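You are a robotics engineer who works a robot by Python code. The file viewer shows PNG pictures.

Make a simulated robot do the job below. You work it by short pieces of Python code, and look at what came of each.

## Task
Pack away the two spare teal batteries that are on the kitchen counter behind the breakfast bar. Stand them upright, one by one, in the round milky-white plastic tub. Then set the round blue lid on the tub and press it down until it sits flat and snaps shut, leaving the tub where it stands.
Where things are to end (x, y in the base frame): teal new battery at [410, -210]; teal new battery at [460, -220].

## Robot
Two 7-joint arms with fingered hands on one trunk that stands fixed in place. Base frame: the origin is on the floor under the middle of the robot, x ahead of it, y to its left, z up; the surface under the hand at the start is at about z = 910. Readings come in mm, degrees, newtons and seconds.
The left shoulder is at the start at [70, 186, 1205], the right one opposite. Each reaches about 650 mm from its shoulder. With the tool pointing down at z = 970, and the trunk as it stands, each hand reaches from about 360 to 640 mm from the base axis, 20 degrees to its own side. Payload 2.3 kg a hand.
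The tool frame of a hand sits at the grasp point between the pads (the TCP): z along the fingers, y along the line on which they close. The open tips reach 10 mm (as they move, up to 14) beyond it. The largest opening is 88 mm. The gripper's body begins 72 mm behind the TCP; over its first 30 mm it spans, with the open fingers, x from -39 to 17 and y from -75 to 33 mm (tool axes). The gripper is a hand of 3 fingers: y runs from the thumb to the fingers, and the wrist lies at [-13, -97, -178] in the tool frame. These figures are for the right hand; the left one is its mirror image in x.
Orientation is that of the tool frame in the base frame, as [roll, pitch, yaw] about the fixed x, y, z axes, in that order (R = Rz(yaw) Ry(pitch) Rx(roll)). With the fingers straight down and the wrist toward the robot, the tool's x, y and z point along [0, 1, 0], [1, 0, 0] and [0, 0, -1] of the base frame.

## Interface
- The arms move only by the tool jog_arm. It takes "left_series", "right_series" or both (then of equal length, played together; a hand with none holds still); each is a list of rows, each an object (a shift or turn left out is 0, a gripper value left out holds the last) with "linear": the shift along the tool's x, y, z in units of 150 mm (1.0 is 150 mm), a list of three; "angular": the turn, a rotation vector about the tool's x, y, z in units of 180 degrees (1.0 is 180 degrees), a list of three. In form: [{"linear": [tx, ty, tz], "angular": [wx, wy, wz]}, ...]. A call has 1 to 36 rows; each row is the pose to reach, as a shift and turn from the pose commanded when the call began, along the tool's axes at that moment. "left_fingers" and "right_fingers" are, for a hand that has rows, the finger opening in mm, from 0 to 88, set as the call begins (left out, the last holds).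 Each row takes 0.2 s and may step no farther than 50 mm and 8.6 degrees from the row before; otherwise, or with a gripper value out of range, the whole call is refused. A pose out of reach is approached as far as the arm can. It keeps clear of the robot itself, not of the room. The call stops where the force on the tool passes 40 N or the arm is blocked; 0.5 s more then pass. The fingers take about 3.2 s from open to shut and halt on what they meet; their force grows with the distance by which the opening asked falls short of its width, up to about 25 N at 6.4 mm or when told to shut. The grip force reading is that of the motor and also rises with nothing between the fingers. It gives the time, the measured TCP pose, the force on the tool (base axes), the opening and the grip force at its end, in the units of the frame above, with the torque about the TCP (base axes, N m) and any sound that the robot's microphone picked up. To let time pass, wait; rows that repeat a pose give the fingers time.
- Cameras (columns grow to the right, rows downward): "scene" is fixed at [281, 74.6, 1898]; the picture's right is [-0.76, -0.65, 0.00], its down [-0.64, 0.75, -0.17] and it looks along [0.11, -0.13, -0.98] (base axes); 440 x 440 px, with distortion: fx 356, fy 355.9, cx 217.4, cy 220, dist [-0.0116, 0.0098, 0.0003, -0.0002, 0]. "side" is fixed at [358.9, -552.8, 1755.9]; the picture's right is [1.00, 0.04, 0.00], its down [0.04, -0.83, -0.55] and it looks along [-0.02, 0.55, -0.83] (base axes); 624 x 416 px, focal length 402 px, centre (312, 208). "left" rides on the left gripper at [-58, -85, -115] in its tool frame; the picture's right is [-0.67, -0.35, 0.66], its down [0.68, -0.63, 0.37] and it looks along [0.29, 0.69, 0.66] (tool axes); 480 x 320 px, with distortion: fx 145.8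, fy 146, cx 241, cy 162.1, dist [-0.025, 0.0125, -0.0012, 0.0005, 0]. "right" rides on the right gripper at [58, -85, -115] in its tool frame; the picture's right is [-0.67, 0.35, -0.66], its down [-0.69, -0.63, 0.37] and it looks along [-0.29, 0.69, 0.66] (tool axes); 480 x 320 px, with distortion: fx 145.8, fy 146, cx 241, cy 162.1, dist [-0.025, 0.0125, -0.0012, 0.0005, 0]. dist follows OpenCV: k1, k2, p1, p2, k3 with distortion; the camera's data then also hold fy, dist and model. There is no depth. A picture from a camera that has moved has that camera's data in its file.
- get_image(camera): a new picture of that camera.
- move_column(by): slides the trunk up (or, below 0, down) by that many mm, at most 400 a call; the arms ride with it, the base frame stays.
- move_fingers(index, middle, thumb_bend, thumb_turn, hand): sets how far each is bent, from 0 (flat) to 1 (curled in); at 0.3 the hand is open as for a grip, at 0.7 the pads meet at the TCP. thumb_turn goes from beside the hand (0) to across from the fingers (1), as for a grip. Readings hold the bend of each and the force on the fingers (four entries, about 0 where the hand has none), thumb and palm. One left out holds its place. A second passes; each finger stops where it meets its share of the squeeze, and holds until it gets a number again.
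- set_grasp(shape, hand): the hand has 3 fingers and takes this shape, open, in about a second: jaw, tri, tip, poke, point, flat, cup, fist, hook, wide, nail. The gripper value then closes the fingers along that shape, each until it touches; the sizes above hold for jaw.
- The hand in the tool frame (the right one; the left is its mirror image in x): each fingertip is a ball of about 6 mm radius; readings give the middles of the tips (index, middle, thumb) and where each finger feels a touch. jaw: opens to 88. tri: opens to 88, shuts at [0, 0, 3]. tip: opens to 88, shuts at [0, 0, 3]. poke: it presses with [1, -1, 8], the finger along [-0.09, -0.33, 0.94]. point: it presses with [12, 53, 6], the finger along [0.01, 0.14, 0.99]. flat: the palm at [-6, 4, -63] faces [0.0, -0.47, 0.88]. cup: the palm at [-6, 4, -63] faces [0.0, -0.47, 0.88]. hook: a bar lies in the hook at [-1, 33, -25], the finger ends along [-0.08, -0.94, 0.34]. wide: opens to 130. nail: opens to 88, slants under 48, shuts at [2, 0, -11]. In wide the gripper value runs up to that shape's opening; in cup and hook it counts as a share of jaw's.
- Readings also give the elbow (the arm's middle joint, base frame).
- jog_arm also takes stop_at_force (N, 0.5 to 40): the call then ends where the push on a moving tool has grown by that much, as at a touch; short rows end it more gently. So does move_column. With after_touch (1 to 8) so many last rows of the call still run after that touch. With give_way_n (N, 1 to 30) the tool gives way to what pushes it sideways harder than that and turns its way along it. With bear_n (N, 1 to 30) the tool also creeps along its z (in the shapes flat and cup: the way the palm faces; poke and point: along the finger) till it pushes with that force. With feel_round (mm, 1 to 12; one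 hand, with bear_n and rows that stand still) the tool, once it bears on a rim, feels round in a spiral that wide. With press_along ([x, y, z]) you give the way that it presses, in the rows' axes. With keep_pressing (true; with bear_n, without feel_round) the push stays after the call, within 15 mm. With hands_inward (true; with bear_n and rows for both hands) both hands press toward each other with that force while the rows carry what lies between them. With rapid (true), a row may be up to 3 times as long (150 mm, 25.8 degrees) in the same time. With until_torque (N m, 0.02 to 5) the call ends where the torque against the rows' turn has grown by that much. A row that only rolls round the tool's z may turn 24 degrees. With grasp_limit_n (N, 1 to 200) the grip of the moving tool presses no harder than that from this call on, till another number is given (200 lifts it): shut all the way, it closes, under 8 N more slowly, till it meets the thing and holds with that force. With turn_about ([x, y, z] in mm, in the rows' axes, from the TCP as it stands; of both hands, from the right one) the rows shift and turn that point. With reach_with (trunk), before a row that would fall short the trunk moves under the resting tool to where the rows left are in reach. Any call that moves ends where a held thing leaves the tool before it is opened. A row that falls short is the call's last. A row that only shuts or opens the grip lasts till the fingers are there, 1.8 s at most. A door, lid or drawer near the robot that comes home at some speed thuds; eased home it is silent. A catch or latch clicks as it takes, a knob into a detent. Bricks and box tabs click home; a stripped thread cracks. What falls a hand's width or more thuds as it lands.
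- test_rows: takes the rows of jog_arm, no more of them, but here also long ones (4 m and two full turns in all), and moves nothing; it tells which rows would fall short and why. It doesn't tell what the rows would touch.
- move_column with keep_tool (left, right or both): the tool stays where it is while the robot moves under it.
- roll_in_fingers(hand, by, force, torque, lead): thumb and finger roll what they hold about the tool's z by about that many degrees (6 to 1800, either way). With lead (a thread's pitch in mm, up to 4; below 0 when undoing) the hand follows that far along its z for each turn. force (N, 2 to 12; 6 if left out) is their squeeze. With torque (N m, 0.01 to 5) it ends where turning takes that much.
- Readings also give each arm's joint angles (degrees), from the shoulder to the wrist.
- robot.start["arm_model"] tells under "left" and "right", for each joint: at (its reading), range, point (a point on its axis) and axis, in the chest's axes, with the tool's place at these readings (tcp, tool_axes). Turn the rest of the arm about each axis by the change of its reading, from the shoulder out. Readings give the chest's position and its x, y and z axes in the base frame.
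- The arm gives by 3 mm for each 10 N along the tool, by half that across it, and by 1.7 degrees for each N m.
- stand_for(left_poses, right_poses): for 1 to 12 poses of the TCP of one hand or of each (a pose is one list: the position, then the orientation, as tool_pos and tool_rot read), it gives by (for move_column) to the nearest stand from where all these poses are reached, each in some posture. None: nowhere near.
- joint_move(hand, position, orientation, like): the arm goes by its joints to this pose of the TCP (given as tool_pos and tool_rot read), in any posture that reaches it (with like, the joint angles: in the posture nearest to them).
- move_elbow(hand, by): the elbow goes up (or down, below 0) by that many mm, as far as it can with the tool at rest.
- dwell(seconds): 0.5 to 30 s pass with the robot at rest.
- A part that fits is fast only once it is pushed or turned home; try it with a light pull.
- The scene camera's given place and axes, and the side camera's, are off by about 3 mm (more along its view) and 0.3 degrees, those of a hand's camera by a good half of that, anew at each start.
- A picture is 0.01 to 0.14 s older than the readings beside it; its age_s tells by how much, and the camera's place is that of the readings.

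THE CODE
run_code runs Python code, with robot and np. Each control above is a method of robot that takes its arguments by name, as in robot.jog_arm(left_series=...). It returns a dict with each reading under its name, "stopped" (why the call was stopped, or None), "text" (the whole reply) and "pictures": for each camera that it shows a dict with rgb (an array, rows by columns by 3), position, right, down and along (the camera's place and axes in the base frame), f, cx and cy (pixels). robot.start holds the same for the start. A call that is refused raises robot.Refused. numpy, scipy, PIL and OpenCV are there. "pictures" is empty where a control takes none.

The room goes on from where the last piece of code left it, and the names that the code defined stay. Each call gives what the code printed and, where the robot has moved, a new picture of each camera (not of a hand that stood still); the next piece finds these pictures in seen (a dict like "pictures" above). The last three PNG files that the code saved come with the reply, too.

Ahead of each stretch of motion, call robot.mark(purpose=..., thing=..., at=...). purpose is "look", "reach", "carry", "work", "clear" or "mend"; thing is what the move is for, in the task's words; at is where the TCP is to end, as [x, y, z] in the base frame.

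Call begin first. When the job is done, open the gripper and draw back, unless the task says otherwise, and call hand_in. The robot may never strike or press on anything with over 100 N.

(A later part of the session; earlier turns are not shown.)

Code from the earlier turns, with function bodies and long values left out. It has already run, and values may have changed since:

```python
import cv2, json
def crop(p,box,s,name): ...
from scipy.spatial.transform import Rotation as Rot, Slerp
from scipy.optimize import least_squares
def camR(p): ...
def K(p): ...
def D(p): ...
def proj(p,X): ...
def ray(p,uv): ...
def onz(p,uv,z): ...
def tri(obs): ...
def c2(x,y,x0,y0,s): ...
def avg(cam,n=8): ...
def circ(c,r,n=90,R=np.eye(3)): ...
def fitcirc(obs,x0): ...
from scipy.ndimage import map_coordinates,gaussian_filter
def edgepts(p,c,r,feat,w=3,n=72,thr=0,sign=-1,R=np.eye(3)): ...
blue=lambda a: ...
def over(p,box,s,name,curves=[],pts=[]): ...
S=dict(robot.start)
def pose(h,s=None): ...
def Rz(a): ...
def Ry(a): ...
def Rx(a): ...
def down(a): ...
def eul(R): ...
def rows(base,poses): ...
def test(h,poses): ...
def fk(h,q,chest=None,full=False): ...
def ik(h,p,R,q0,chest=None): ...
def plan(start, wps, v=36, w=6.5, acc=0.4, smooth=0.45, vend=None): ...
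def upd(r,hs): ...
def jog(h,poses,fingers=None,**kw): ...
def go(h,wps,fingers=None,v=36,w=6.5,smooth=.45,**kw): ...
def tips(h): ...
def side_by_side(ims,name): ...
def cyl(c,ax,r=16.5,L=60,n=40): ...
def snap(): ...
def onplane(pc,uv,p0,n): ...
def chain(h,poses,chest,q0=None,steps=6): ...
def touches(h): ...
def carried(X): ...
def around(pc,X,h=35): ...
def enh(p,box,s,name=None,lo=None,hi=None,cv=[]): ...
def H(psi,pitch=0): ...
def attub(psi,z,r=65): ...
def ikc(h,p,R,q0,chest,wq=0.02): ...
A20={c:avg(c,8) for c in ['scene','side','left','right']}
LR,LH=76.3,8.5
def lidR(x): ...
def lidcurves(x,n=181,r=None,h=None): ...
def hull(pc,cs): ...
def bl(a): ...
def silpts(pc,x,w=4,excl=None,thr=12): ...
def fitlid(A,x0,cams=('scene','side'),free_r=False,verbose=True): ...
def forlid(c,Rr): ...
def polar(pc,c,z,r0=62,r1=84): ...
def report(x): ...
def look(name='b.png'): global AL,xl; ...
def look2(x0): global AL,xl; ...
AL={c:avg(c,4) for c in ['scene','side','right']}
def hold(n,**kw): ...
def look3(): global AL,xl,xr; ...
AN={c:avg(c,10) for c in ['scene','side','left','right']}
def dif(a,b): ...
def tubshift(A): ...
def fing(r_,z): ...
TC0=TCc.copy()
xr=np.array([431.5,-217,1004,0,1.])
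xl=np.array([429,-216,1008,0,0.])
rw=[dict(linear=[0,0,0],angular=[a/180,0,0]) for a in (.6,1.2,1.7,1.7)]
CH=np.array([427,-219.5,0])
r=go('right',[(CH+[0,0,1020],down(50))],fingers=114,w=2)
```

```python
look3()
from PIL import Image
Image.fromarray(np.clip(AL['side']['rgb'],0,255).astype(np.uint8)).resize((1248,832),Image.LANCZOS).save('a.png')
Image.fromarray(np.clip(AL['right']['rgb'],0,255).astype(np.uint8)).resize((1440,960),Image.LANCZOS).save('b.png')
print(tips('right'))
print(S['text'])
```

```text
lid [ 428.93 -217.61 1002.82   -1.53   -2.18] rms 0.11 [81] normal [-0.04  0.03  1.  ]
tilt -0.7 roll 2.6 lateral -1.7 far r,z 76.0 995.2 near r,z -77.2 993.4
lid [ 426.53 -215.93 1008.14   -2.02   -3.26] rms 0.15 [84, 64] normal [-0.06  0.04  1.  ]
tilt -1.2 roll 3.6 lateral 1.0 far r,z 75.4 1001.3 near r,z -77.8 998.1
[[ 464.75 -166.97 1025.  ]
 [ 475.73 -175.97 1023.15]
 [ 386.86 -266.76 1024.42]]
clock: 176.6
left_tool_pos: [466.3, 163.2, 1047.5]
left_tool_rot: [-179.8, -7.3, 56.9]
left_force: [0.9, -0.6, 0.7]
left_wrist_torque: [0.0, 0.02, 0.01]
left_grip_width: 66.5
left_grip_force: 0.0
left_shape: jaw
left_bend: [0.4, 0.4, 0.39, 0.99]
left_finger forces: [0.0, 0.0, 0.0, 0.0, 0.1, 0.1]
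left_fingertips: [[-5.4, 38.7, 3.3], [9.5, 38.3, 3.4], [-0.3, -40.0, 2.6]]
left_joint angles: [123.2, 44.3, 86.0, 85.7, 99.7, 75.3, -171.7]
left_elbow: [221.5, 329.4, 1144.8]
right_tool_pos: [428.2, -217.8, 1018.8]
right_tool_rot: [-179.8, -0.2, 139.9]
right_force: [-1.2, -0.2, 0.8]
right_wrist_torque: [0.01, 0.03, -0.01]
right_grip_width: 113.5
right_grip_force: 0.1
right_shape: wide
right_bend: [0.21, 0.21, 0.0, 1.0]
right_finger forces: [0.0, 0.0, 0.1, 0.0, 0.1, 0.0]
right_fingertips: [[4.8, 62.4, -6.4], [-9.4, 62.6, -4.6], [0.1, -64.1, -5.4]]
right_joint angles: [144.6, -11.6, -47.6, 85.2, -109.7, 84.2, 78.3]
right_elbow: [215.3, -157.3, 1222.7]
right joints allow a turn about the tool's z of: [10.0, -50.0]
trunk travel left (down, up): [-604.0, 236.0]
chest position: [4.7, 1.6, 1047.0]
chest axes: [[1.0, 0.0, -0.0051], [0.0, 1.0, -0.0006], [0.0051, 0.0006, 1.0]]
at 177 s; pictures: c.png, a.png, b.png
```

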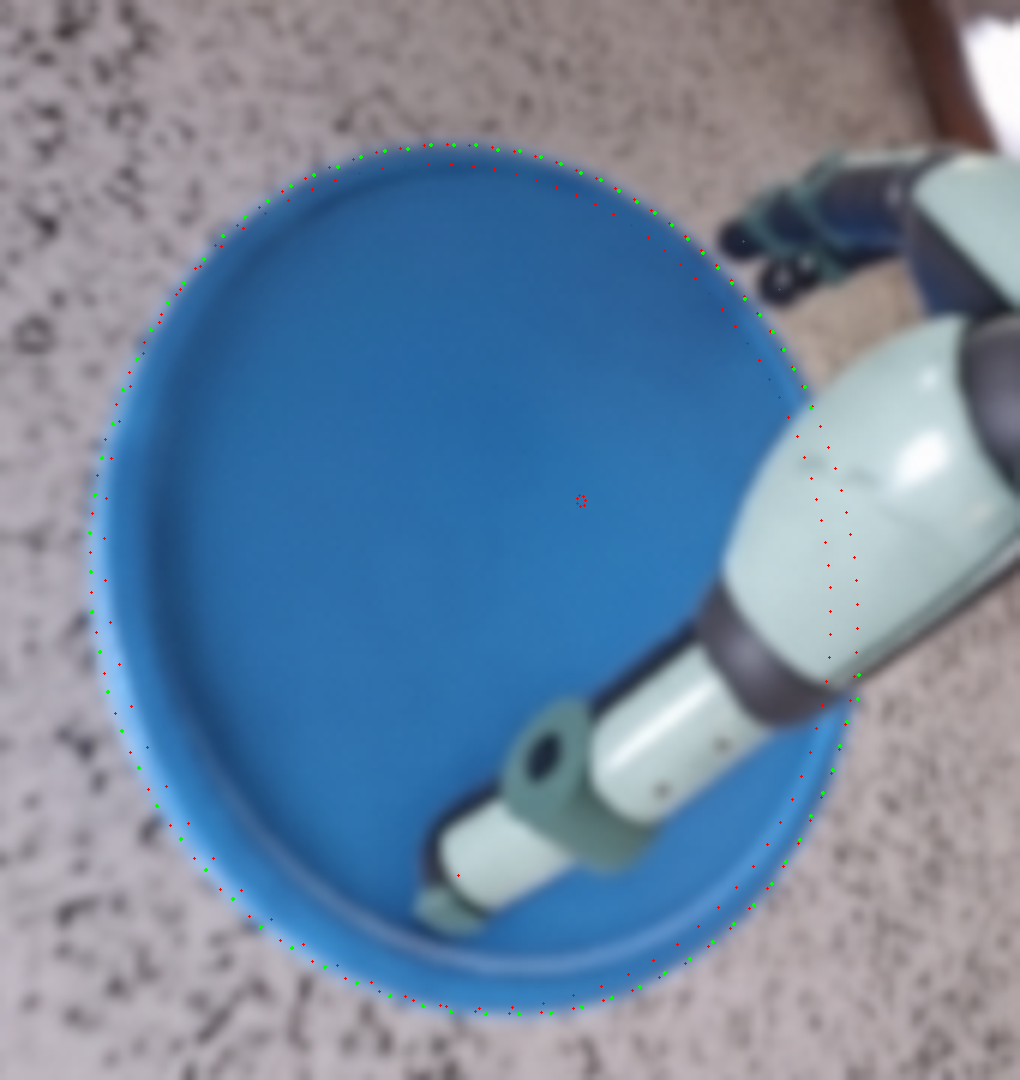

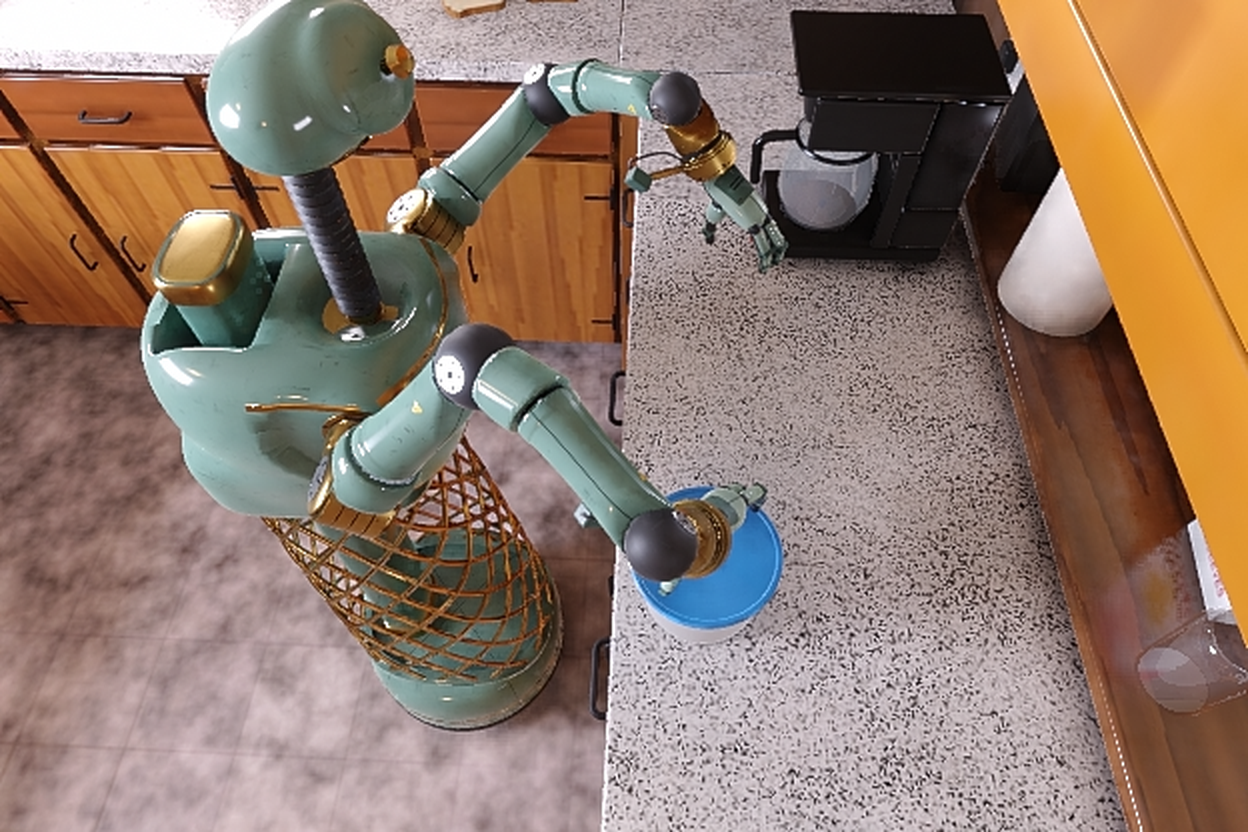

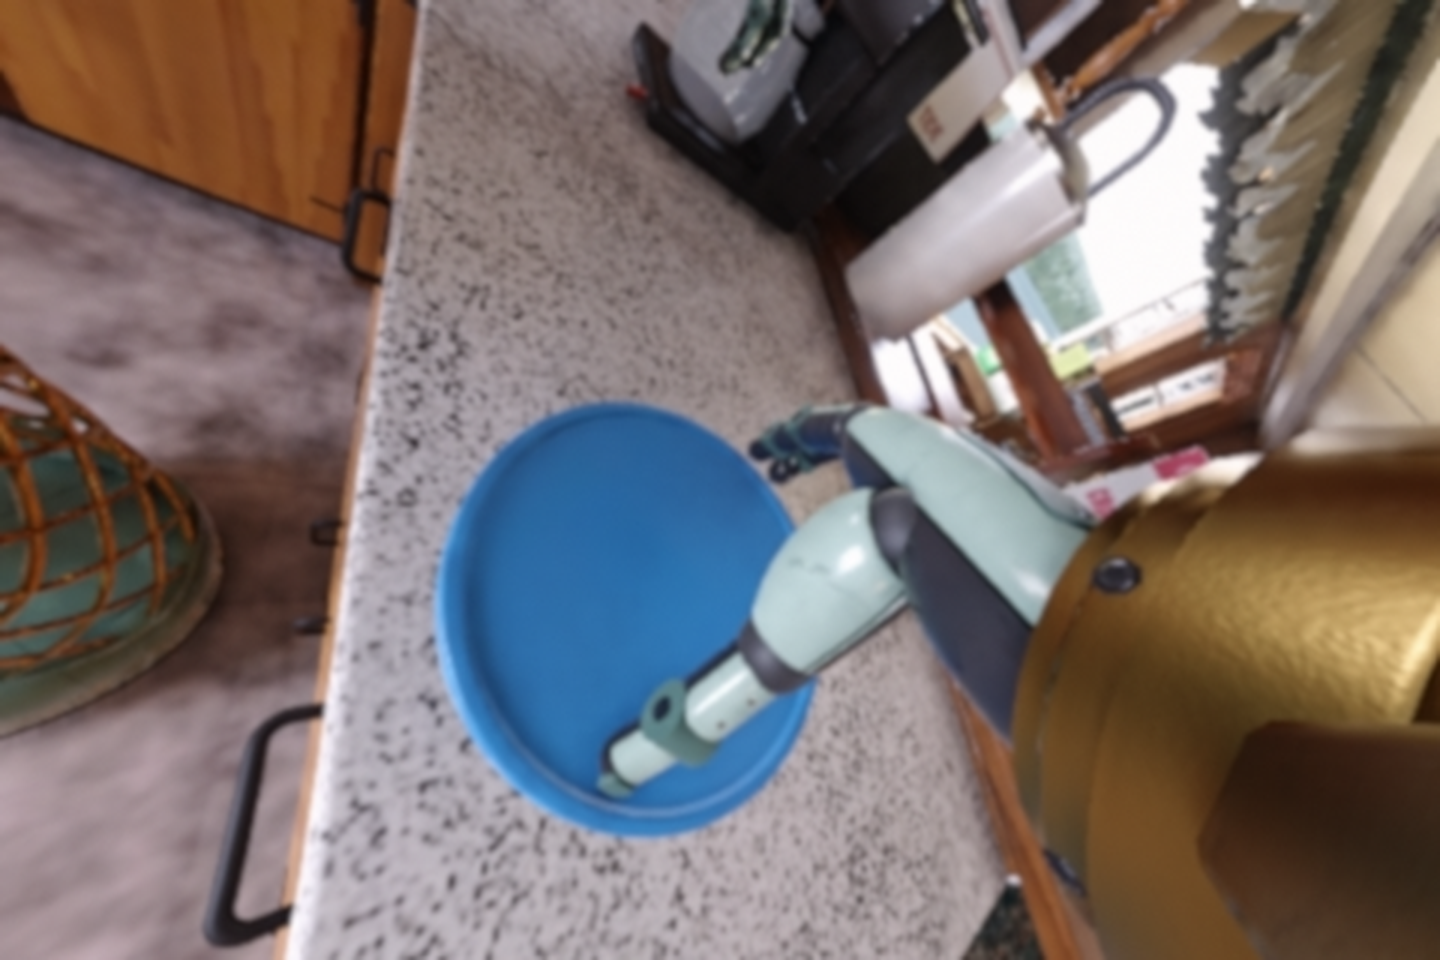

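```python
robot.mark(purpose='work',thing='round blue lid',at=[428,-218,1001])
p,R=pose('right')
r=go('right',[(np.array([428.0,-217.8,1009.0]),down(50))],v=8)
r=hold(6,bear_n=4,keep_pressing=True)
print(r['text'][-900:])
print(tips('right'),touches('right'))
look3()
```

```text
3 rows
t 177.6 stopped: None chest [4.7, 1.6, 1047.0] {"right joints allow a turn about the tool's z of": [10.0, -50.0]}
  right {'tool_pos': [427.8, -219.1, 1010.4], 'tool_rot': [179.6, 0.3, 139.8], 'force': [-0.5, -0.3, 0.6], 'wrist_torque': [-0.02, 0.02, -0.02], 'grip_width': 113.5, 'grip_force': 0.0, 'finger forces': [0.1, 0.0, 0.0, 0.0, 0.1, 0.0], 'fingertips': [[4.8, 62.4, -6.4], [-9.4, 62.6, -4.6], [0.1, -64.1, -5.4]], 'bend': [0.21, 0.21, 0.0, 1.0], 'joint angles': [144.2, -11.6, -47.1, 87.8, -108.5, 82.4, 75.4]}
t 179.1 stopped: None chest [4.5, 0.8, 1047.2] {'left_mean force': [-0.09, -0.07, -0.14], 'right_mean force': [-0.23, -0.48, 2.43], 'right_still pressing with': 4, 'right_touch': [None, [-8.1, 66.9, 1.0], [0.8, -63.3, -0.4]], "right joints allow a turn about the tool's z of": [10.0, -50.0]}
  right {'tool_pos': [427.6, -219.4, 1006.2], 'tool_rot': [179.4, 0.5, 139.8], 'force': [-0.2, -0.2, 4.1], 'wrist_torque': [0.15, -0.18, 0.0], 'grip_width': 114.0, 'grip_force': 0.0, 'finger forces': [0.0, 3.8, 0.0, 0.0, 0.5, 0.0], 'fingertips': [[4.8, 62.4, -6.4], [-9.6, 64.0, -4.9], [0.1, -63.3, -7.2]], 'bend': [0.21, 0.21, 0.0, 1.0], 'joint angles': [143.7, -11.3, -46.9, 87.9, -108.1, 82.0, 74.9]}
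 86.0, 85.4, 99.7, 75.2, -171.9]
left_elbow: [223.3, 328.7, 1144.7]
right_tool_pos: [427.6, -219.4, 1006.2]
right_tool_rot: [179.4, 0.5, 139.8]
right_force: [-0.2, -0.2, 4.1]
right_mean force: [-0.23, -0.48, 2.43]
right_still pressing with: 4
right_wrist_torque: [0.15, -0.18, 0.0]
right_grip_width: 114.0
right_grip_force: 0.0
right_shape: wide
right_bend: [0.21, 0.21, 0.0, 1.0]
right_finger forces: [0.0, 3.8, 0.0, 0.0, 0.5, 0.0]
right_fingertips: [[4.8, 62.4, -6.4], [-9.6, 64.0, -4.9], [0.1, -63.3, -7.2]]
right_touch: [-, [-8.1, 66.9, 1.0], [0.8, -63.3, -0.4]]
right_joint angles: [143.7, -11.3, -46.9, 87.9, -108.1, 82.0, 74.9]
right_elbow: [216.2, -157.1, 1219.8]
right joints allow a turn about the tool's z of: [10.0, -50.0]
trunk travel left (down, up): [-604.0, 236.0]
chest position: [4.5, 0.8, 1047.2]
chest axes: [[1.0, -0.0001, -0.0035], [0.0001, 1.0, -0.0006], [0.0035, 0.0006, 1.0]]
[[ 464.12 -168.66 1013.21]
 [ 476.17 -176.72 1011.85]
 [ 386.58 -267.7  1012.74]] [None, array([ 476.97, -173.53, 1005.97]), array([ 386.13, -267.23, 1005.93])]
lid [ 429.68 -216.09 1003.18   -0.21    0.81] rms 0.11 [77] normal [0.01 0.   1.  ]
tilt 0.8 roll -0.4 lateral -0.6 far r,z 77.4 993.7 near r,z -75.8 995.7
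lid [ 427.27 -216.03 1008.51   -0.52    0.18] rms 0.15 [84, 65] normal [0.   0.01 1.  ]
tilt 0.5 roll 0.3 lateral 0.9 far r,z 75.6 999.4 near r,z -77.6 1000.6
at 179 s; pictures: scene, right, side, c.png
```

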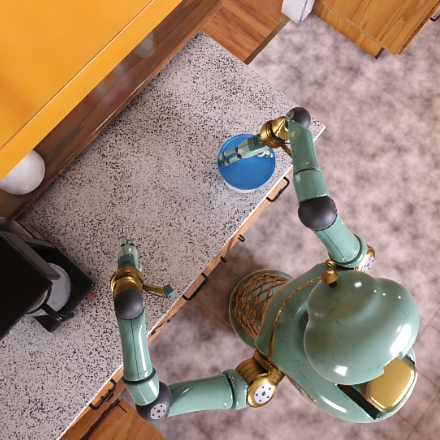

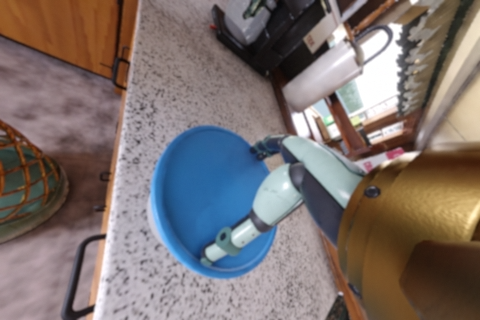

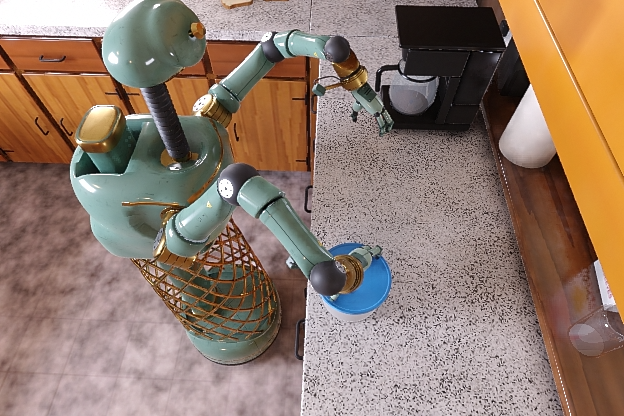

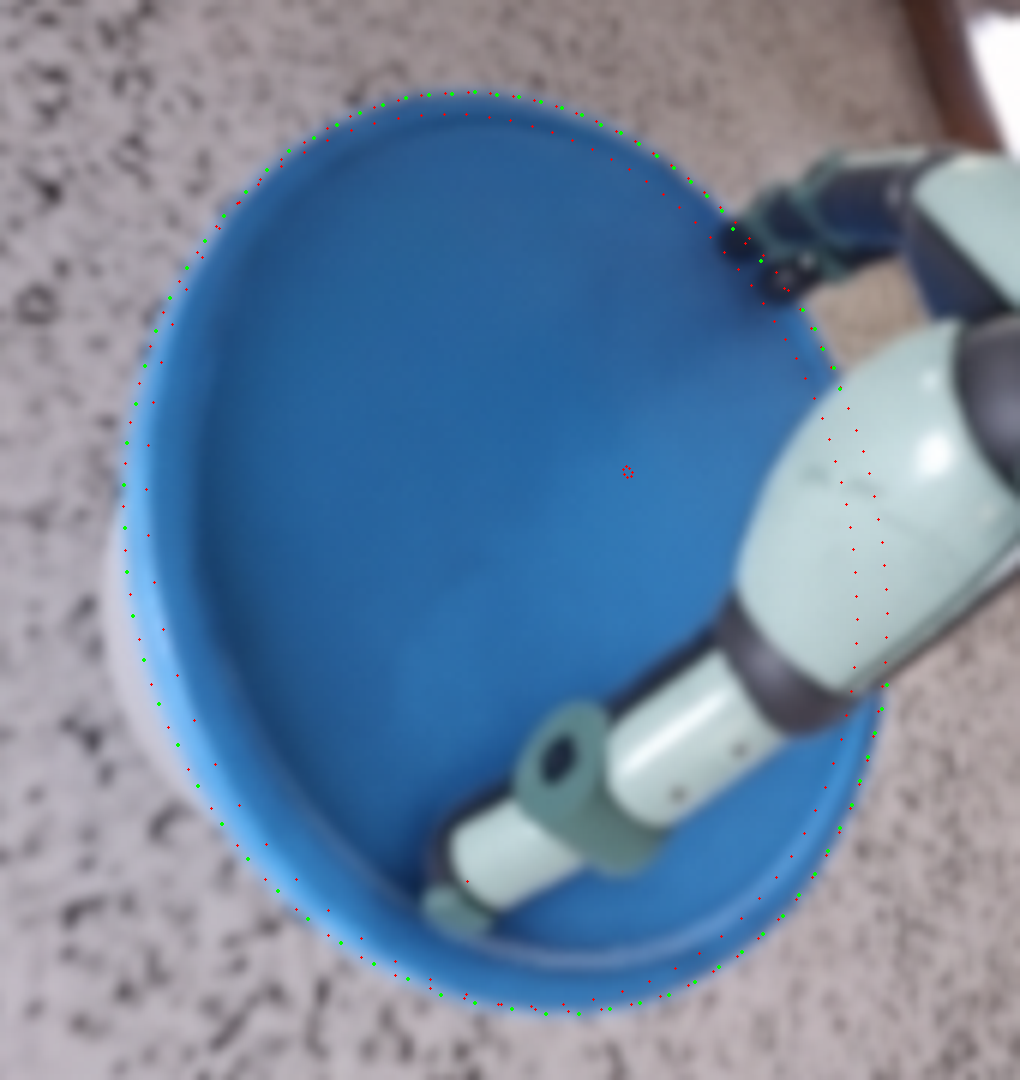

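```python
r=upd(robot.jog_arm(right_series=[dict(angular=[-a/180,0,0]) for a in (.5,1.0,1.3,1.3,1.3)],bear_n=5,keep_pressing=True),['right'])
print(tips('right'),touches('right'))
```

```text
t 180.4 stopped: None chest [4.4, 1.3, 1046.5] {'left_mean force': [-0.4, 0.03, -0.05], 'right_mean force': [0.21, -0.46, 4.43], 'right_still pressing with': 5, 'right_touch': [None, [-12.7, 66.1, 0.9], [0.4, -62.8, -1.2]], "right joints allow a turn about the tool's z of": [10.0, -60.0]}
  right {'tool_pos': [427.3, -218.9, 1005.7], 'tool_rot': [178.4, 0.4, 139.8], 'force': [0.7, -0.3, 4.4], 'wrist_torque': [0.07, -0.07, 0.0], 'grip_width': 113.9, 'grip_force': 0.0, 'finger forces': [0.0, 3.0, 0.1, 0.0, 1.4, 0.0], 'fingertips': [[4.8, 62.4, -6.4], [-8.7, 62.9, -5.2], [0.1, -63.3, -7.2]], 'bend': [0.21, 0.21, 0.0, 1.0], 'joint angles': [144.1, -10.9, -46.7, 88.9, -107.5, 81.9, 73.9]}
[[ 463.74 -168.26 1013.81]
 [ 474.4  -176.57 1012.71]
 [ 386.22 -267.29 1011.13]] [None, array([ 479.66, -176.61, 1006.73]), array([ 386.46, -266.62, 1005.14])]
at 180 s; pictures: scene, side
```

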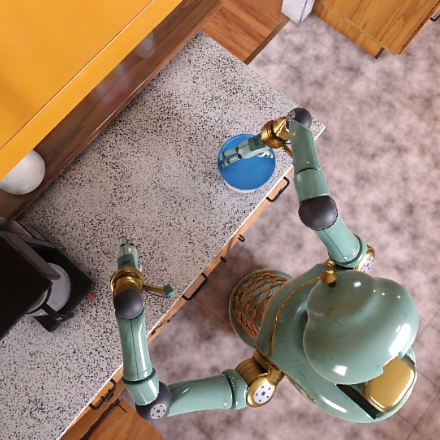

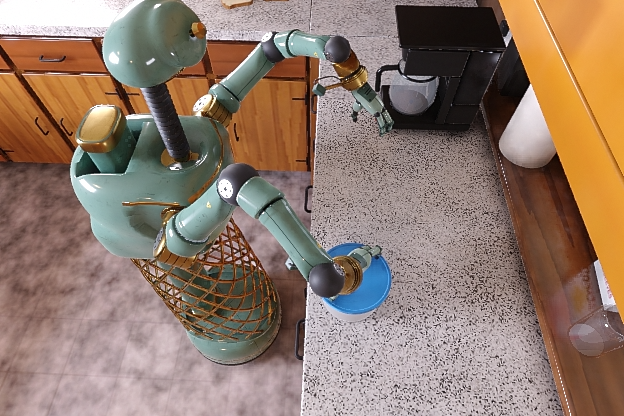

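```python
def twist(deg,shift=(0,0,0),pitch=0,n=None,tail=2,**kw):
    p,R=pose('right'); n=n or int(np.ceil(abs(deg)/1.5)); rs=[]
    for i in list(range(1,n+1))+[n]*tail:
        u=i/n
        dR=R.T@Rz(deg*u)@R@Rx(pitch*min(1,2*u))
        rs.append(dict(linear=(R.T@np.array(shift,float)*u/150).tolist(),angular=(Rot.from_matrix(dR).as_rotvec()/np.pi).tolist()))
    return upd(robot.jog_arm(right_series=rs,**kw),['right'])
print(Rz(90).round(2),Rx(90).round(2))
A0={c:avg(c,4) for c in ['scene','side','right']}
r=twist(9,(0.6,-0.4,0),-0.7,bear_n=5,keep_pressing=True)
print(tips('right'),touches('right'))
look3()
```

```text
[[ 0. -1.  0.]
 [ 1.  0.  0.]
 [ 0.  0.  1.]] [[ 1.  0.  0.]
 [ 0.  0. -1.]
 [ 0.  1.  0.]]
t 182.5 stopped: None chest [3.8, 2.6, 1046.3] {'left_mean force': [-0.17, 0.0, -0.27], 'right_mean force': [-0.84, 0.36, 5.61], 'right_still pressing with': 5, 'right_touch': [None, [-13.4, 66.2, 1.3], [-0.1, -64.2, -1.3]], "right joints allow a turn about the tool's z of": [20.0, -50.0]}
  right {'tool_pos': [427.6, -217.8, 1006.1], 'tool_rot': [177.9, 0.4, 148.5], 'force': [0.2, 1.5, 6.9], 'wrist_torque': [-0.08, 0.05, -0.18], 'grip_width': 113.4, 'grip_force': 0.0, 'finger forces': [0.0, 2.5, 0.0, 0.0, 4.4, 0.0], 'fingertips': [[4.8, 62.4, -6.4], [-8.7, 62.9, -5.2], [0.1, -64.4, -6.6]], 'bend': [0.21, 0.22, 0.0, 1.0], 'joint angles': [141.9, -7.0, -45.4, 82.6, -110.2, 86.4, 69.6]}
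[[ 455.92 -162.29 1014.75]
 [ 467.72 -168.89 1013.66]
 [ 393.74 -272.81 1010.33]] [None, array([ 473.61, -168.35, 1007.32]), array([ 394.14, -272.6 , 1005.05])]
lid [ 428.09 -216.05 1001.68   -1.4    -2.27] rms 0.11 [75] normal [-0.04  0.02  1.  ]
tilt -0.8 roll 2.5 lateral 0.1 far r,z 76.4 994.3 near r,z -76.8 992.1
lid [ 426.24 -215.71 1007.39   -1.86   -3.8 ] rms 0.17 [89, 63] normal [-0.07  0.03  1.  ]
tilt -1.7 roll 3.9 lateral 1.3 far r,z 75.3 1001.2 near r,z -77.8 996.6
at 183 s; pictures: scene, right, side, c.png
```

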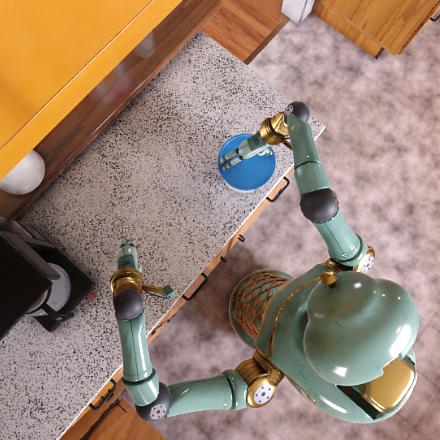

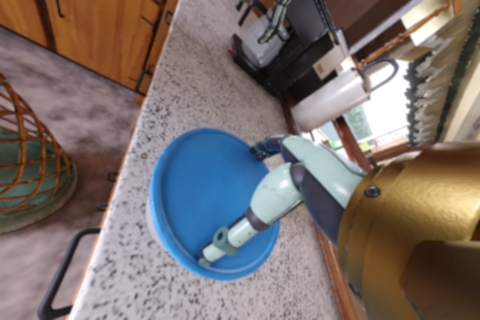

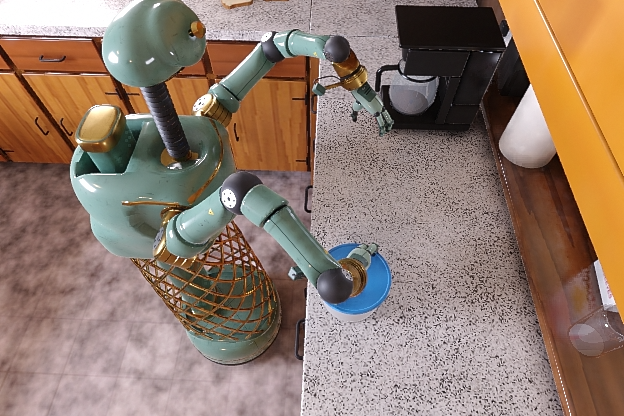

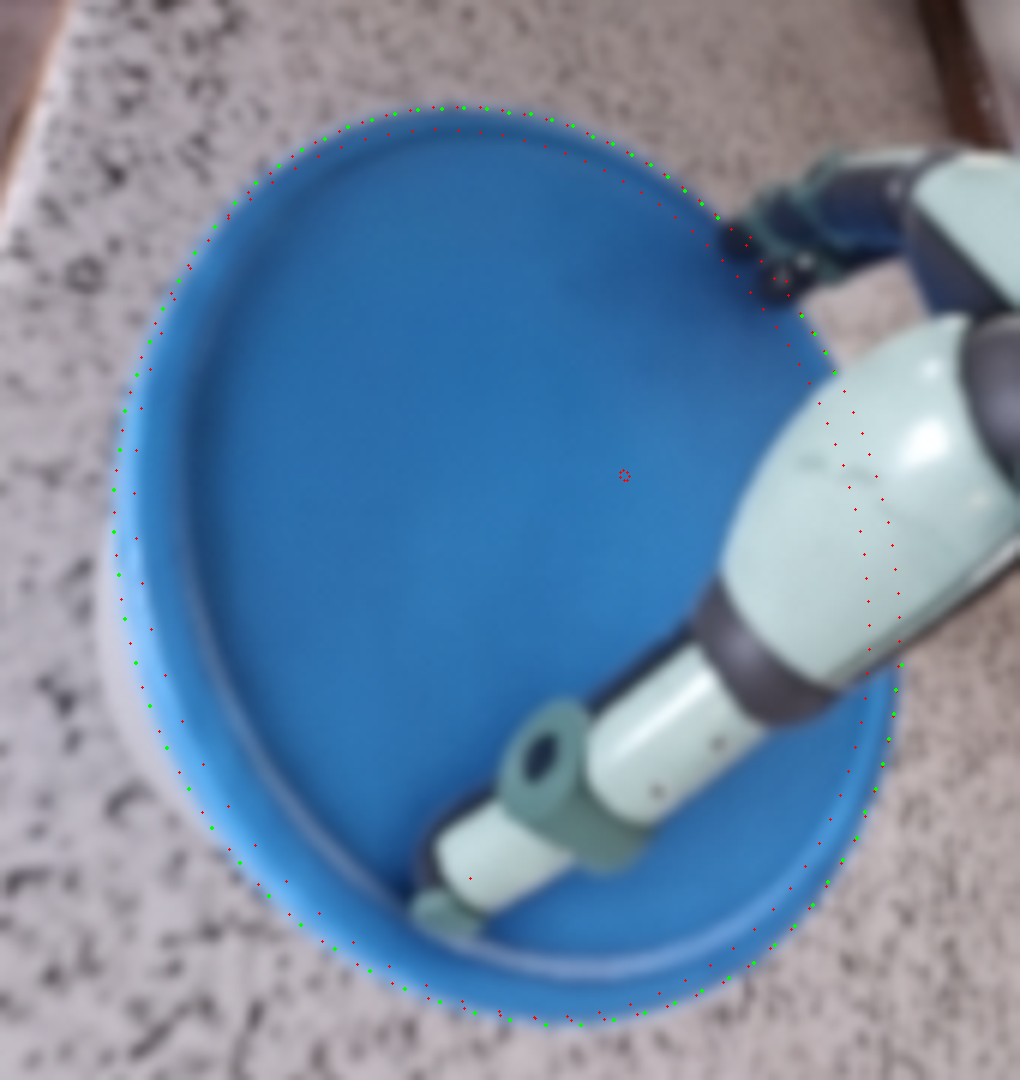

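```python
r=twist(7,(1.35,-0.75,0),0.2,n=6,bear_n=5,keep_pressing=True)
print(tips('right'),touches('right'))
look3()
print(tubshift(AL))
```

```text
t 184.5 stopped: None chest [4.7, 0.2, 1046.6] {'left_mean force': [0.43, 0.15, -0.04], 'right_mean force': [-0.86, -0.11, 4.8], 'right_still pressing with': 5, 'right_touch': [None, [-12.8, 65.5, 1.0], [1.0, -64.1, -1.2]], "right joints allow a turn about the tool's z of": [30.0, -40.0]}
  right {'tool_pos': [429.8, -219.2, 1005.5], 'tool_rot': [178.3, 0.3, 155.8], 'force': [-0.1, -0.7, 4.6], 'wrist_torque': [-0.04, -0.04, -0.09], 'grip_width': 114.1, 'grip_force': 0.1, 'finger forces': [0.0, 2.0, 0.1, 0.0, 2.7, 0.0], 'fingertips': [[4.8, 62.4, -6.4], [-8.7, 62.9, -5.2], [-0.4, -64.3, -6.7]], 'bend': [0.21, 0.21, 0.0, 1.0], 'joint angles': [139.5, -4.4, -44.4, 76.0, -112.7, 90.6, 67.3]}
[[ 450.87 -160.5  1013.72]
 [ 463.41 -165.54 1012.61]
 [ 403.71 -278.16 1010.29]] [None, array([ 468.32, -164.7 , 1006.51]), array([ 402.61, -277.27, 1004.79])]
lid [ 429.43 -217.64 1002.62   -1.55   -2.41] rms 0.1 [77] normal [-0.04  0.03  1.  ]
tilt -0.8 roll 2.7 lateral -2.0 far r,z 76.4 995.3 near r,z -76.8 993.0
lid [ 428.12 -216.91 1007.18   -1.75   -2.74] rms 0.14 [88, 69] normal [-0.05  0.03  1.  ]
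tilt -1.0 roll 3.1 lateral -0.7 far r,z 75.9 1000.0 near r,z -77.3 997.4
side [(210, 19.1), (230, 5.2), (250, 5.4), (270, 3.2), (290, 11.5), (310, 6.4)]
scene [(90, -0.4), (110, -0.4), (130, -0.4), (150, 0.4)]
[-0.71 -0.65]
at 185 s; pictures: scene, right, side, c.png
```

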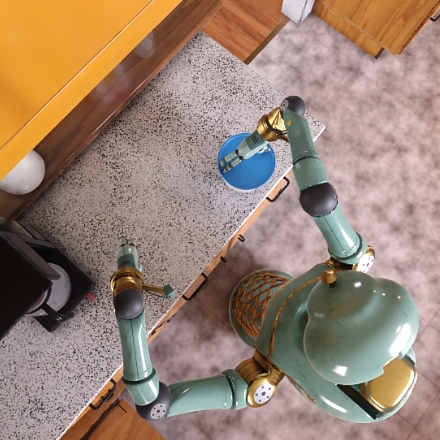

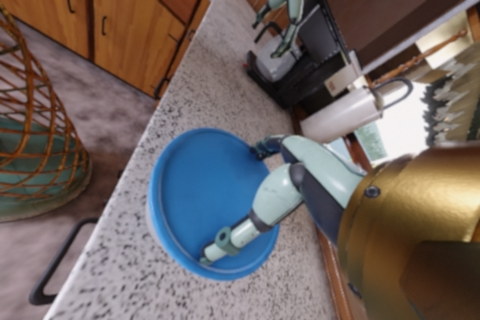

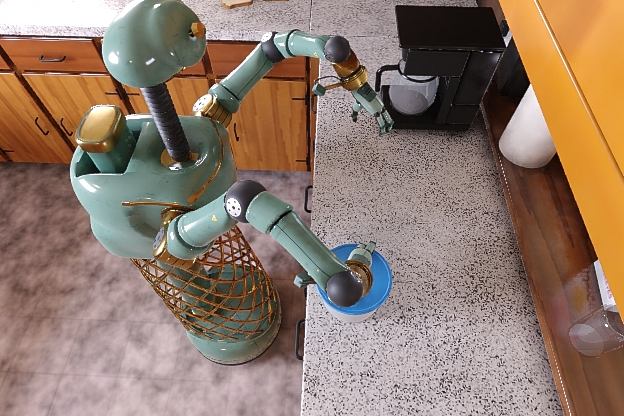

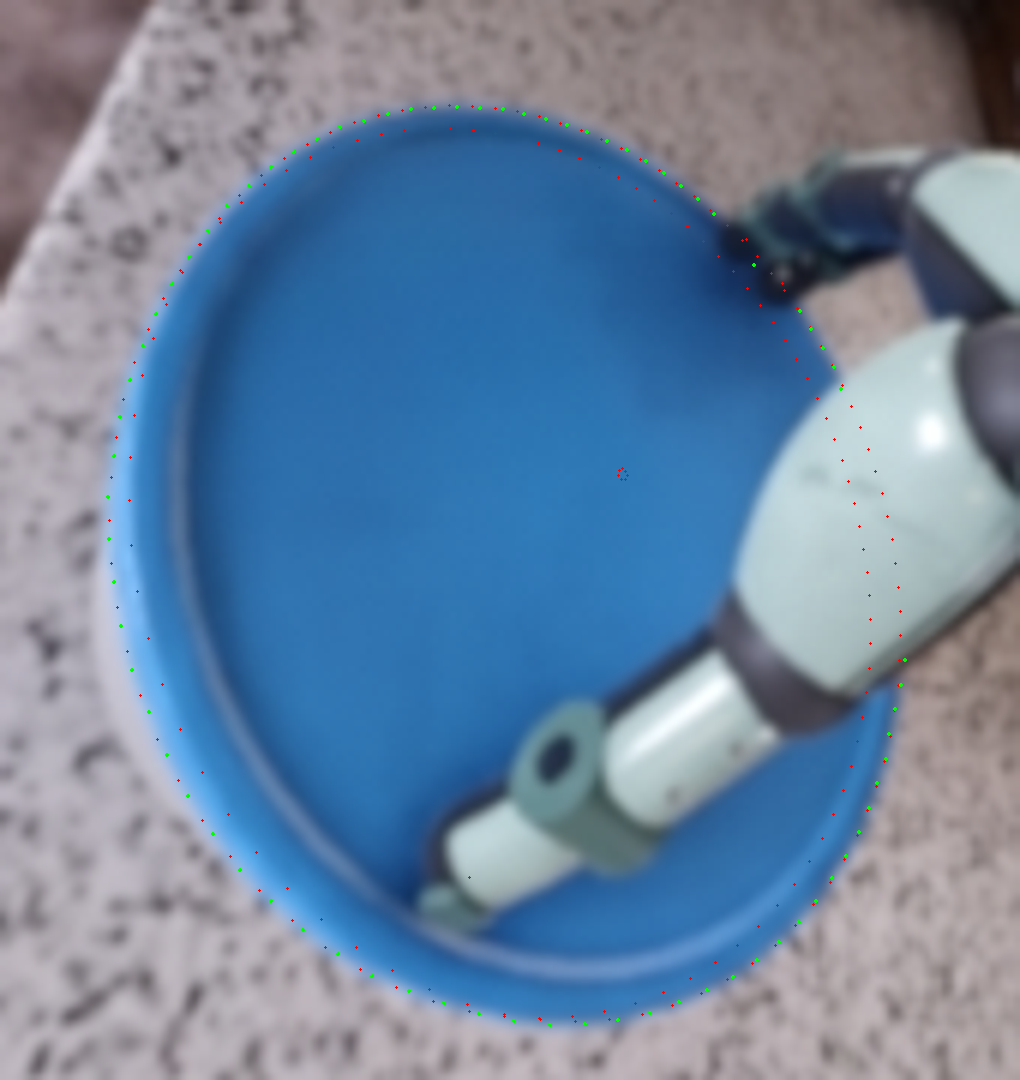

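```python
A1={c:avg(c,6) for c in ['scene','side','right','left']}
def cr(A,box,k):
    x0,y0,x1,y1=box
    return np.array(Image.fromarray(np.clip(A[y0:y1,x0:x1],0,255).astype(np.uint8)).resize(((x1-x0)*k,(y1-y0)*k),Image.BICUBIC))
box=(310,275,400,330)
a=cr(A0['side']['rgb'],box,10); b=cr(A1['side']['rgb'],box,10); d=cr(128+3*(A1['side']['rgb'].astype(float)-A0['side']['rgb']),box,10)
Image.fromarray(np.vstack([a,b,d])).save('a.png')
Image.fromarray(np.clip(A1['left']['rgb'],0,255).astype(np.uint8)).resize((1440,960),Image.LANCZOS).save('b.png')
```

```text
at 185 s; pictures: a.png, b.png
```

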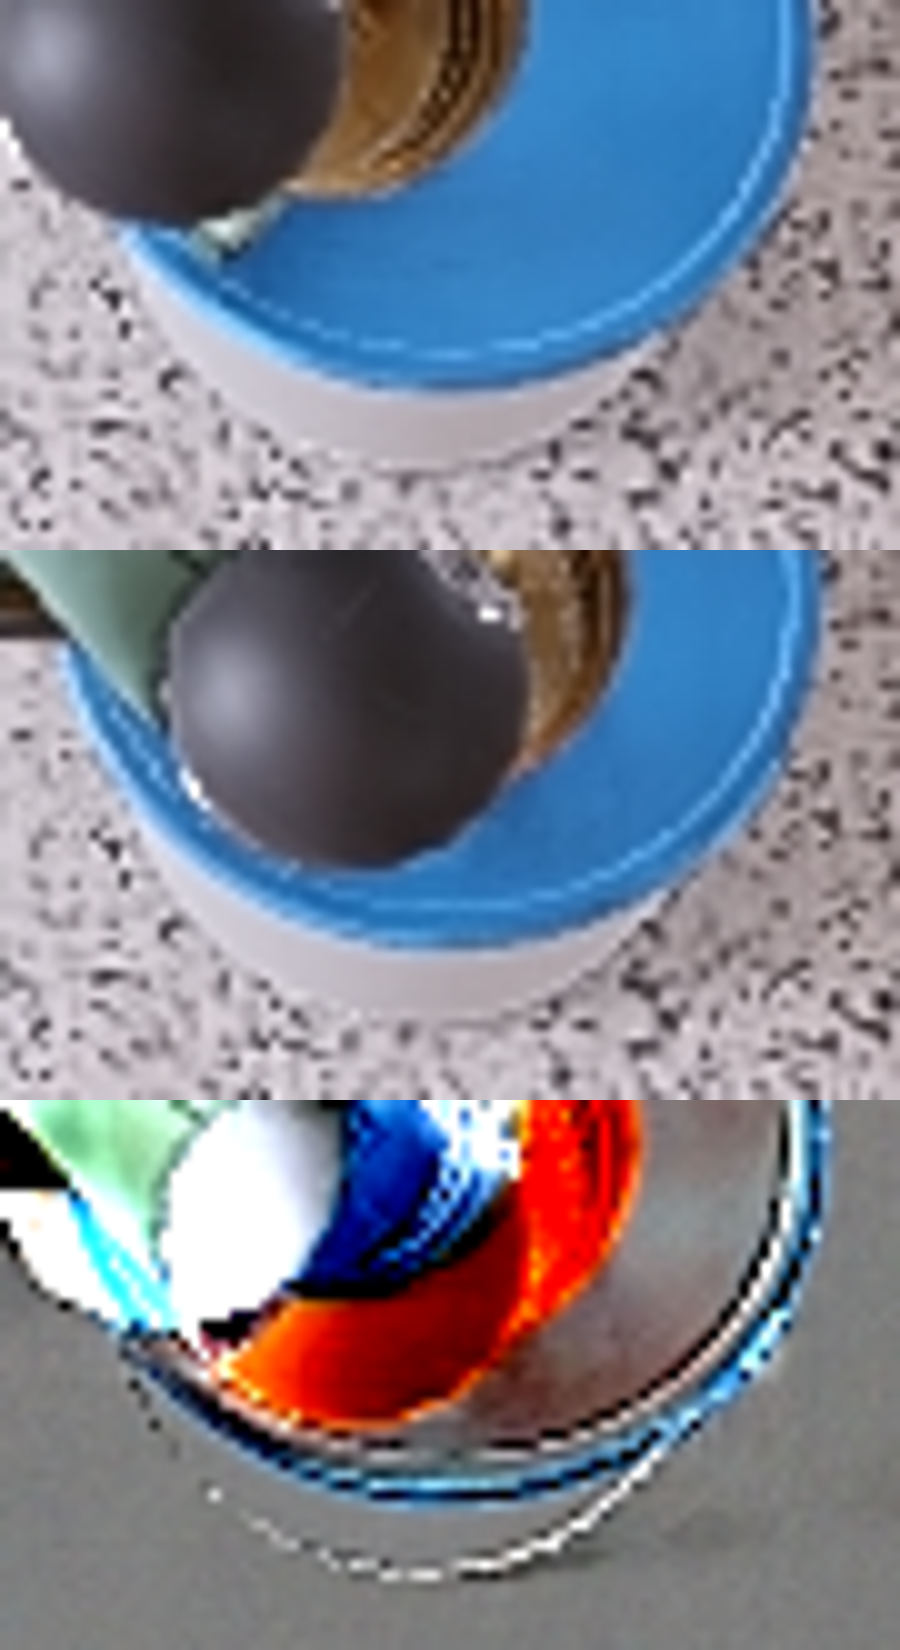

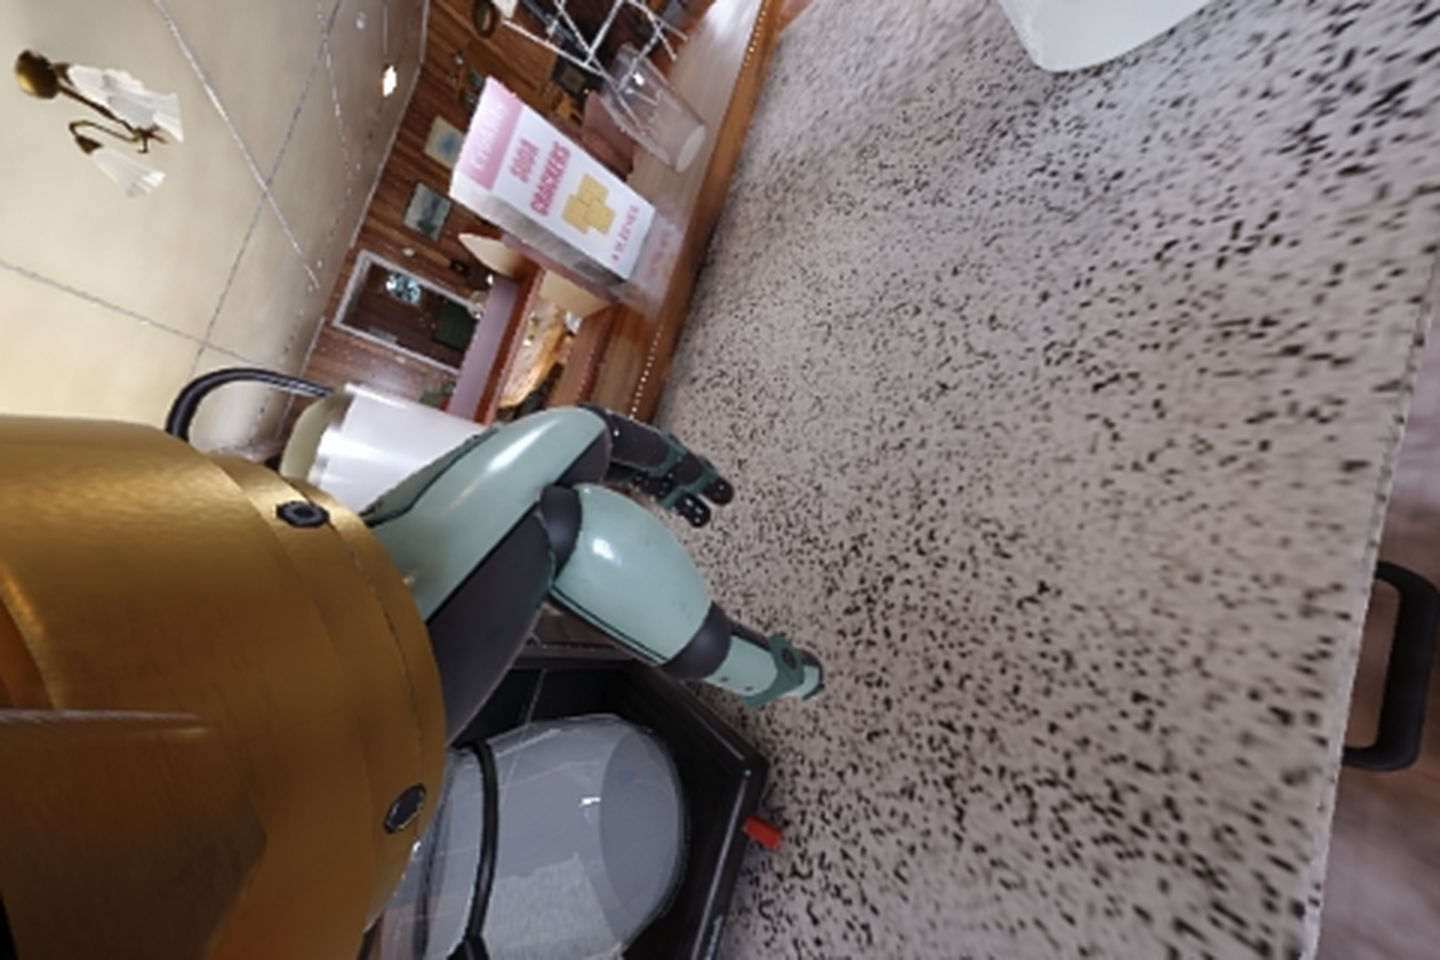

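```python
import linecache
ks=[k for k in linecache.cache if not k.endswith('.py')]
import scipy.sparse as sp, scipy.sparse.linalg as spl
from scipy.special import ndtr
from scipy.optimize import minimize
def tubjoint(As,s0=None,cams=('side','scene'),show=False):
    D_=[]
    for c,c0,rg in (('side',[430.3,-214.5],(208,322)),('scene',[432.5,-212],(65,170))):
        if c not in cams: continue
        pc=As[0][c]; u0=proj(pc,[c0[0],c0[1],911])[0].astype(int)
        uv=np.array([(u,v) for u in range(u0[0]-40,u0[0]+41) for v in range(u0[1]-40,u0[1]+41)],float)
        g=np.array([onz(pc,q,911) for q in uv])[:,:2]-c0
        rr=np.hypot(*(g+[1.5,1.5]).T); ph=np.degrees(np.arctan2(g[:,1],g[:,0]))%360
        m=(rr>55)&(rr<73)&(ph>rg[0])&(ph<rg[1]); uv=uv[m].astype(int); g=g[m]; ph=(ph[m]-np.mean(rg))/(rg[1]-rg[0])*2
        L=[];W=[]
        for A in As:
            a=np.array(A[c]['rgb'],float); ch=(np.abs(a[...,2]-a[...,0])>22)|(a[...,1]-a[...,0]>6)
            ch=cv2.dilate(ch.astype(np.uint8),np.ones((3,3),np.uint8))>0
            L.append(cv2.GaussianBlur(a.mean(2),(0,0),.5)[uv[:,1],uv[:,0]]); W.append(~ch[uv[:,1],uv[:,0]])
        D_.append((c,g,ph,np.array(L),np.array(W)))
    kn=np.arange(-12,16,1.2); n=len(As)
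    def res(s,ret=False):
        s_=np.vstack([[0,0],s[:-2].reshape(-1,2)]); out=[]; Fs=[]
        for ci,(c,g,ph,L,W) in enumerate(D_):
            Ms=[];ys=[]
            for k in range(n):
                i=np.where(W[k])[0]; rho=np.hypot(*(g[i]-s_[k]).T)-62
                Bs=np.exp(-.5*((rho[:,None]-kn)/1.0)**2); Bs/=Bs.sum(1,keepdims=True)
                G=ndtr((rho-s[-2+ci])/1.5); P_=np.c_[1+0*ph[i],ph[i],ph[i]**2-.33]
                Fm=np.hstack([Bs*P_[:,[j]] for j in range(3)])
                gm=np.zeros((len(i),6*n)); gm[:,6*k:6*k+6]=np.c_[P_*G[:,None],P_*(1-G[:,None])]
                Ms.append(sp.hstack([sp.csr_matrix(Fm),sp.csr_matrix(gm),sp.csr_matrix((G,(np.arange(len(i)),i)),shape=(len(i),len(g)))])); ys.append(L[k,i]-160)
            M=sp.vstack(Ms).tocsr(); y=np.concatenate(ys)
            lam=np.r_[[.03]*len(kn),[.2]*(2*len(kn)),[.5]*(6*n),[.12]*len(g)]
            w=np.linalg.solve((M.T@M).toarray()+np.diag(lam**2),M.T@y)
            out+= [M@w-y,lam*w]; Fs.append(w[:len(kn)])
        return (out,Fs) if ret else np.concatenate(out+[s[-2:]*3])
    s0=np.r_[np.ravel(s0)[2:],0,0]
    o=least_squares(lambda d:res(s0+d),0*s0,loss='soft_l1',f_scale=4,diff_step=None,x_scale=1.,max_nfev=25)
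    s=s0+o.x
    if show:
        out,Fs=res(s,True); print([np.std(a).round(2) for a in out[::2]],s[-2:],[d[4].sum(1) for d in D_]); print(np.round(Fs))
    return np.vstack([[0,0],s[:-2].reshape(-1,2)])
names=['A20','A26','AB','AN','E0','A0','A1']; As=[globals()[k] for k in names]
sh=tubjoint(As,[[0,0],[0,0],[-.5,-.5],[-.5,-.5],[-2,-2],[-3,-3],[-2,-3.5]],show=True)
for nm,A_,s_ in zip(names,As,sh):
    if nm in('A20','A26'): print(nm,s_); continue
    x_,_=fitlid(A_,np.r_[TC0[:2]+s_,1008,0,0],verbose=False); cb=x_[:3]-LH*lidR(x_)[:,2]
    print(nm,s_,'lid',x_,'offset',(cb[:2]-TC0[:2]-s_).round(2))
```

```text
[np.float64(3.11), np.float64(1.57)] [ 0.26 -0.09] [array([502, 502, 482, 479, 463, 459, 446]), array([247, 237, 190, 176, 185, 168, 185])]
[[  4.  41.  14.  31.  25.  35.  21.  33.  24.  41.  29. -15.  20.   2.
   18.   8.  16.   8.  14.   5.  12. -23.  53.   8.]
 [  1.  21. 104.  19.  73.  45.  63.  50.  56.  37.  20.  11.   3.   4.
    4.   5.   6.   7.   6.   8.   6.   8.  -0.  -3.]]
A20 [0. 0.]
A26 [0.15 0.04]
AB [ 0.12 -0.08] lid [ 431.47 -213.53 1007.52   -0.04    0.31] offset [0.4  0.25]
AN [-0.87 -1.05] lid [ 430.27 -213.92 1008.29   -1.03    0.61] offset [0.15 0.67]
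E0 [-1.74 -2.75] lid [ 428.84 -215.57 1008.23   -0.48    0.18] offset [-0.34  0.8 ]
A0 [-2.62 -2.54] lid [ 426.93 -215.56 1007.91   -0.99   -1.23] offset [-1.17  0.53]
A1 [-0.94 -3.84] lid [ 428.14 -216.92 1007.17   -1.73   -2.67] offset [-1.42  0.36]
at 185 s; pictures: none, as the robot has not moved
```

```python
def rect(pc,x,dz=-2.5,s=.35):
    g=np.arange(-80,80,s); X,Y=np.meshgrid(g,-g); R=lidR(x)
    Pw=x[:3]+np.stack([X,Y,dz+0*X],-1).reshape(-1,3)@R.T
    uv=proj(pc,Pw); a=np.array(pc['rgb'],float)
    im=np.stack([map_coordinates(a[...,k],[uv[:,1],uv[:,0]],order=3) for k in range(3)],-1).reshape(len(g),len(g),3)
    return im
outs=[]
for A_,x0 in ((A0,[429.5,-216,1003,-.5,0]),(A1,xr)):
    x_,_=fitlid(A_,np.array(x0),('right',)); xf,_=fitlid(A_,xl)
    row=[]
    for c,xx in (('right',x_),('side',xf),('scene',xf)):
        im=rect(A_[c],xx); v=im[...,0]
        row.append(np.clip(128+22*(cv2.GaussianBlur(v,(0,0),2)-cv2.GaussianBlur(cv2.medianBlur(np.clip(v,0,255).astype(np.uint8),61).astype(float),(0,0),8)),0,255))
    outs.append(np.hstack(row))
Image.fromarray(np.vstack(outs).astype(np.uint8)).save('a.png')
rows_=[]
for A_ in (A20,AN,A1):
    v=A_['left']['rgb'][:30,328:410].mean(2); v=np.clip(128+12*(v-cv2.medianBlur(v.astype(np.uint8),9)),0,255)
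    rows_.append(cv2.resize(v,None,fx=12,fy=12,interpolation=cv2.INTER_CUBIC))
Image.fromarray(np.clip(np.vstack(rows_),0,255).astype(np.uint8)).save('b.png')
```

```text
lid [ 428.6  -216.63 1003.13   -0.79   -0.74] rms 0.15 [78] normal [-0.01  0.01  1.  ]
lid [ 426.89 -215.55 1007.99   -1.08   -1.31] rms 0.16 [83, 65] normal [-0.02  0.02  1.  ]
lid [ 429.44 -217.64 1002.63   -1.55   -2.36] rms 0.1 [77] normal [-0.04  0.03  1.  ]
lid [ 428.12 -216.92 1007.19   -1.77   -2.73] rms 0.14 [89, 69] normal [-0.05  0.03  1.  ]
at 185 s; pictures: a.png, b.png
```

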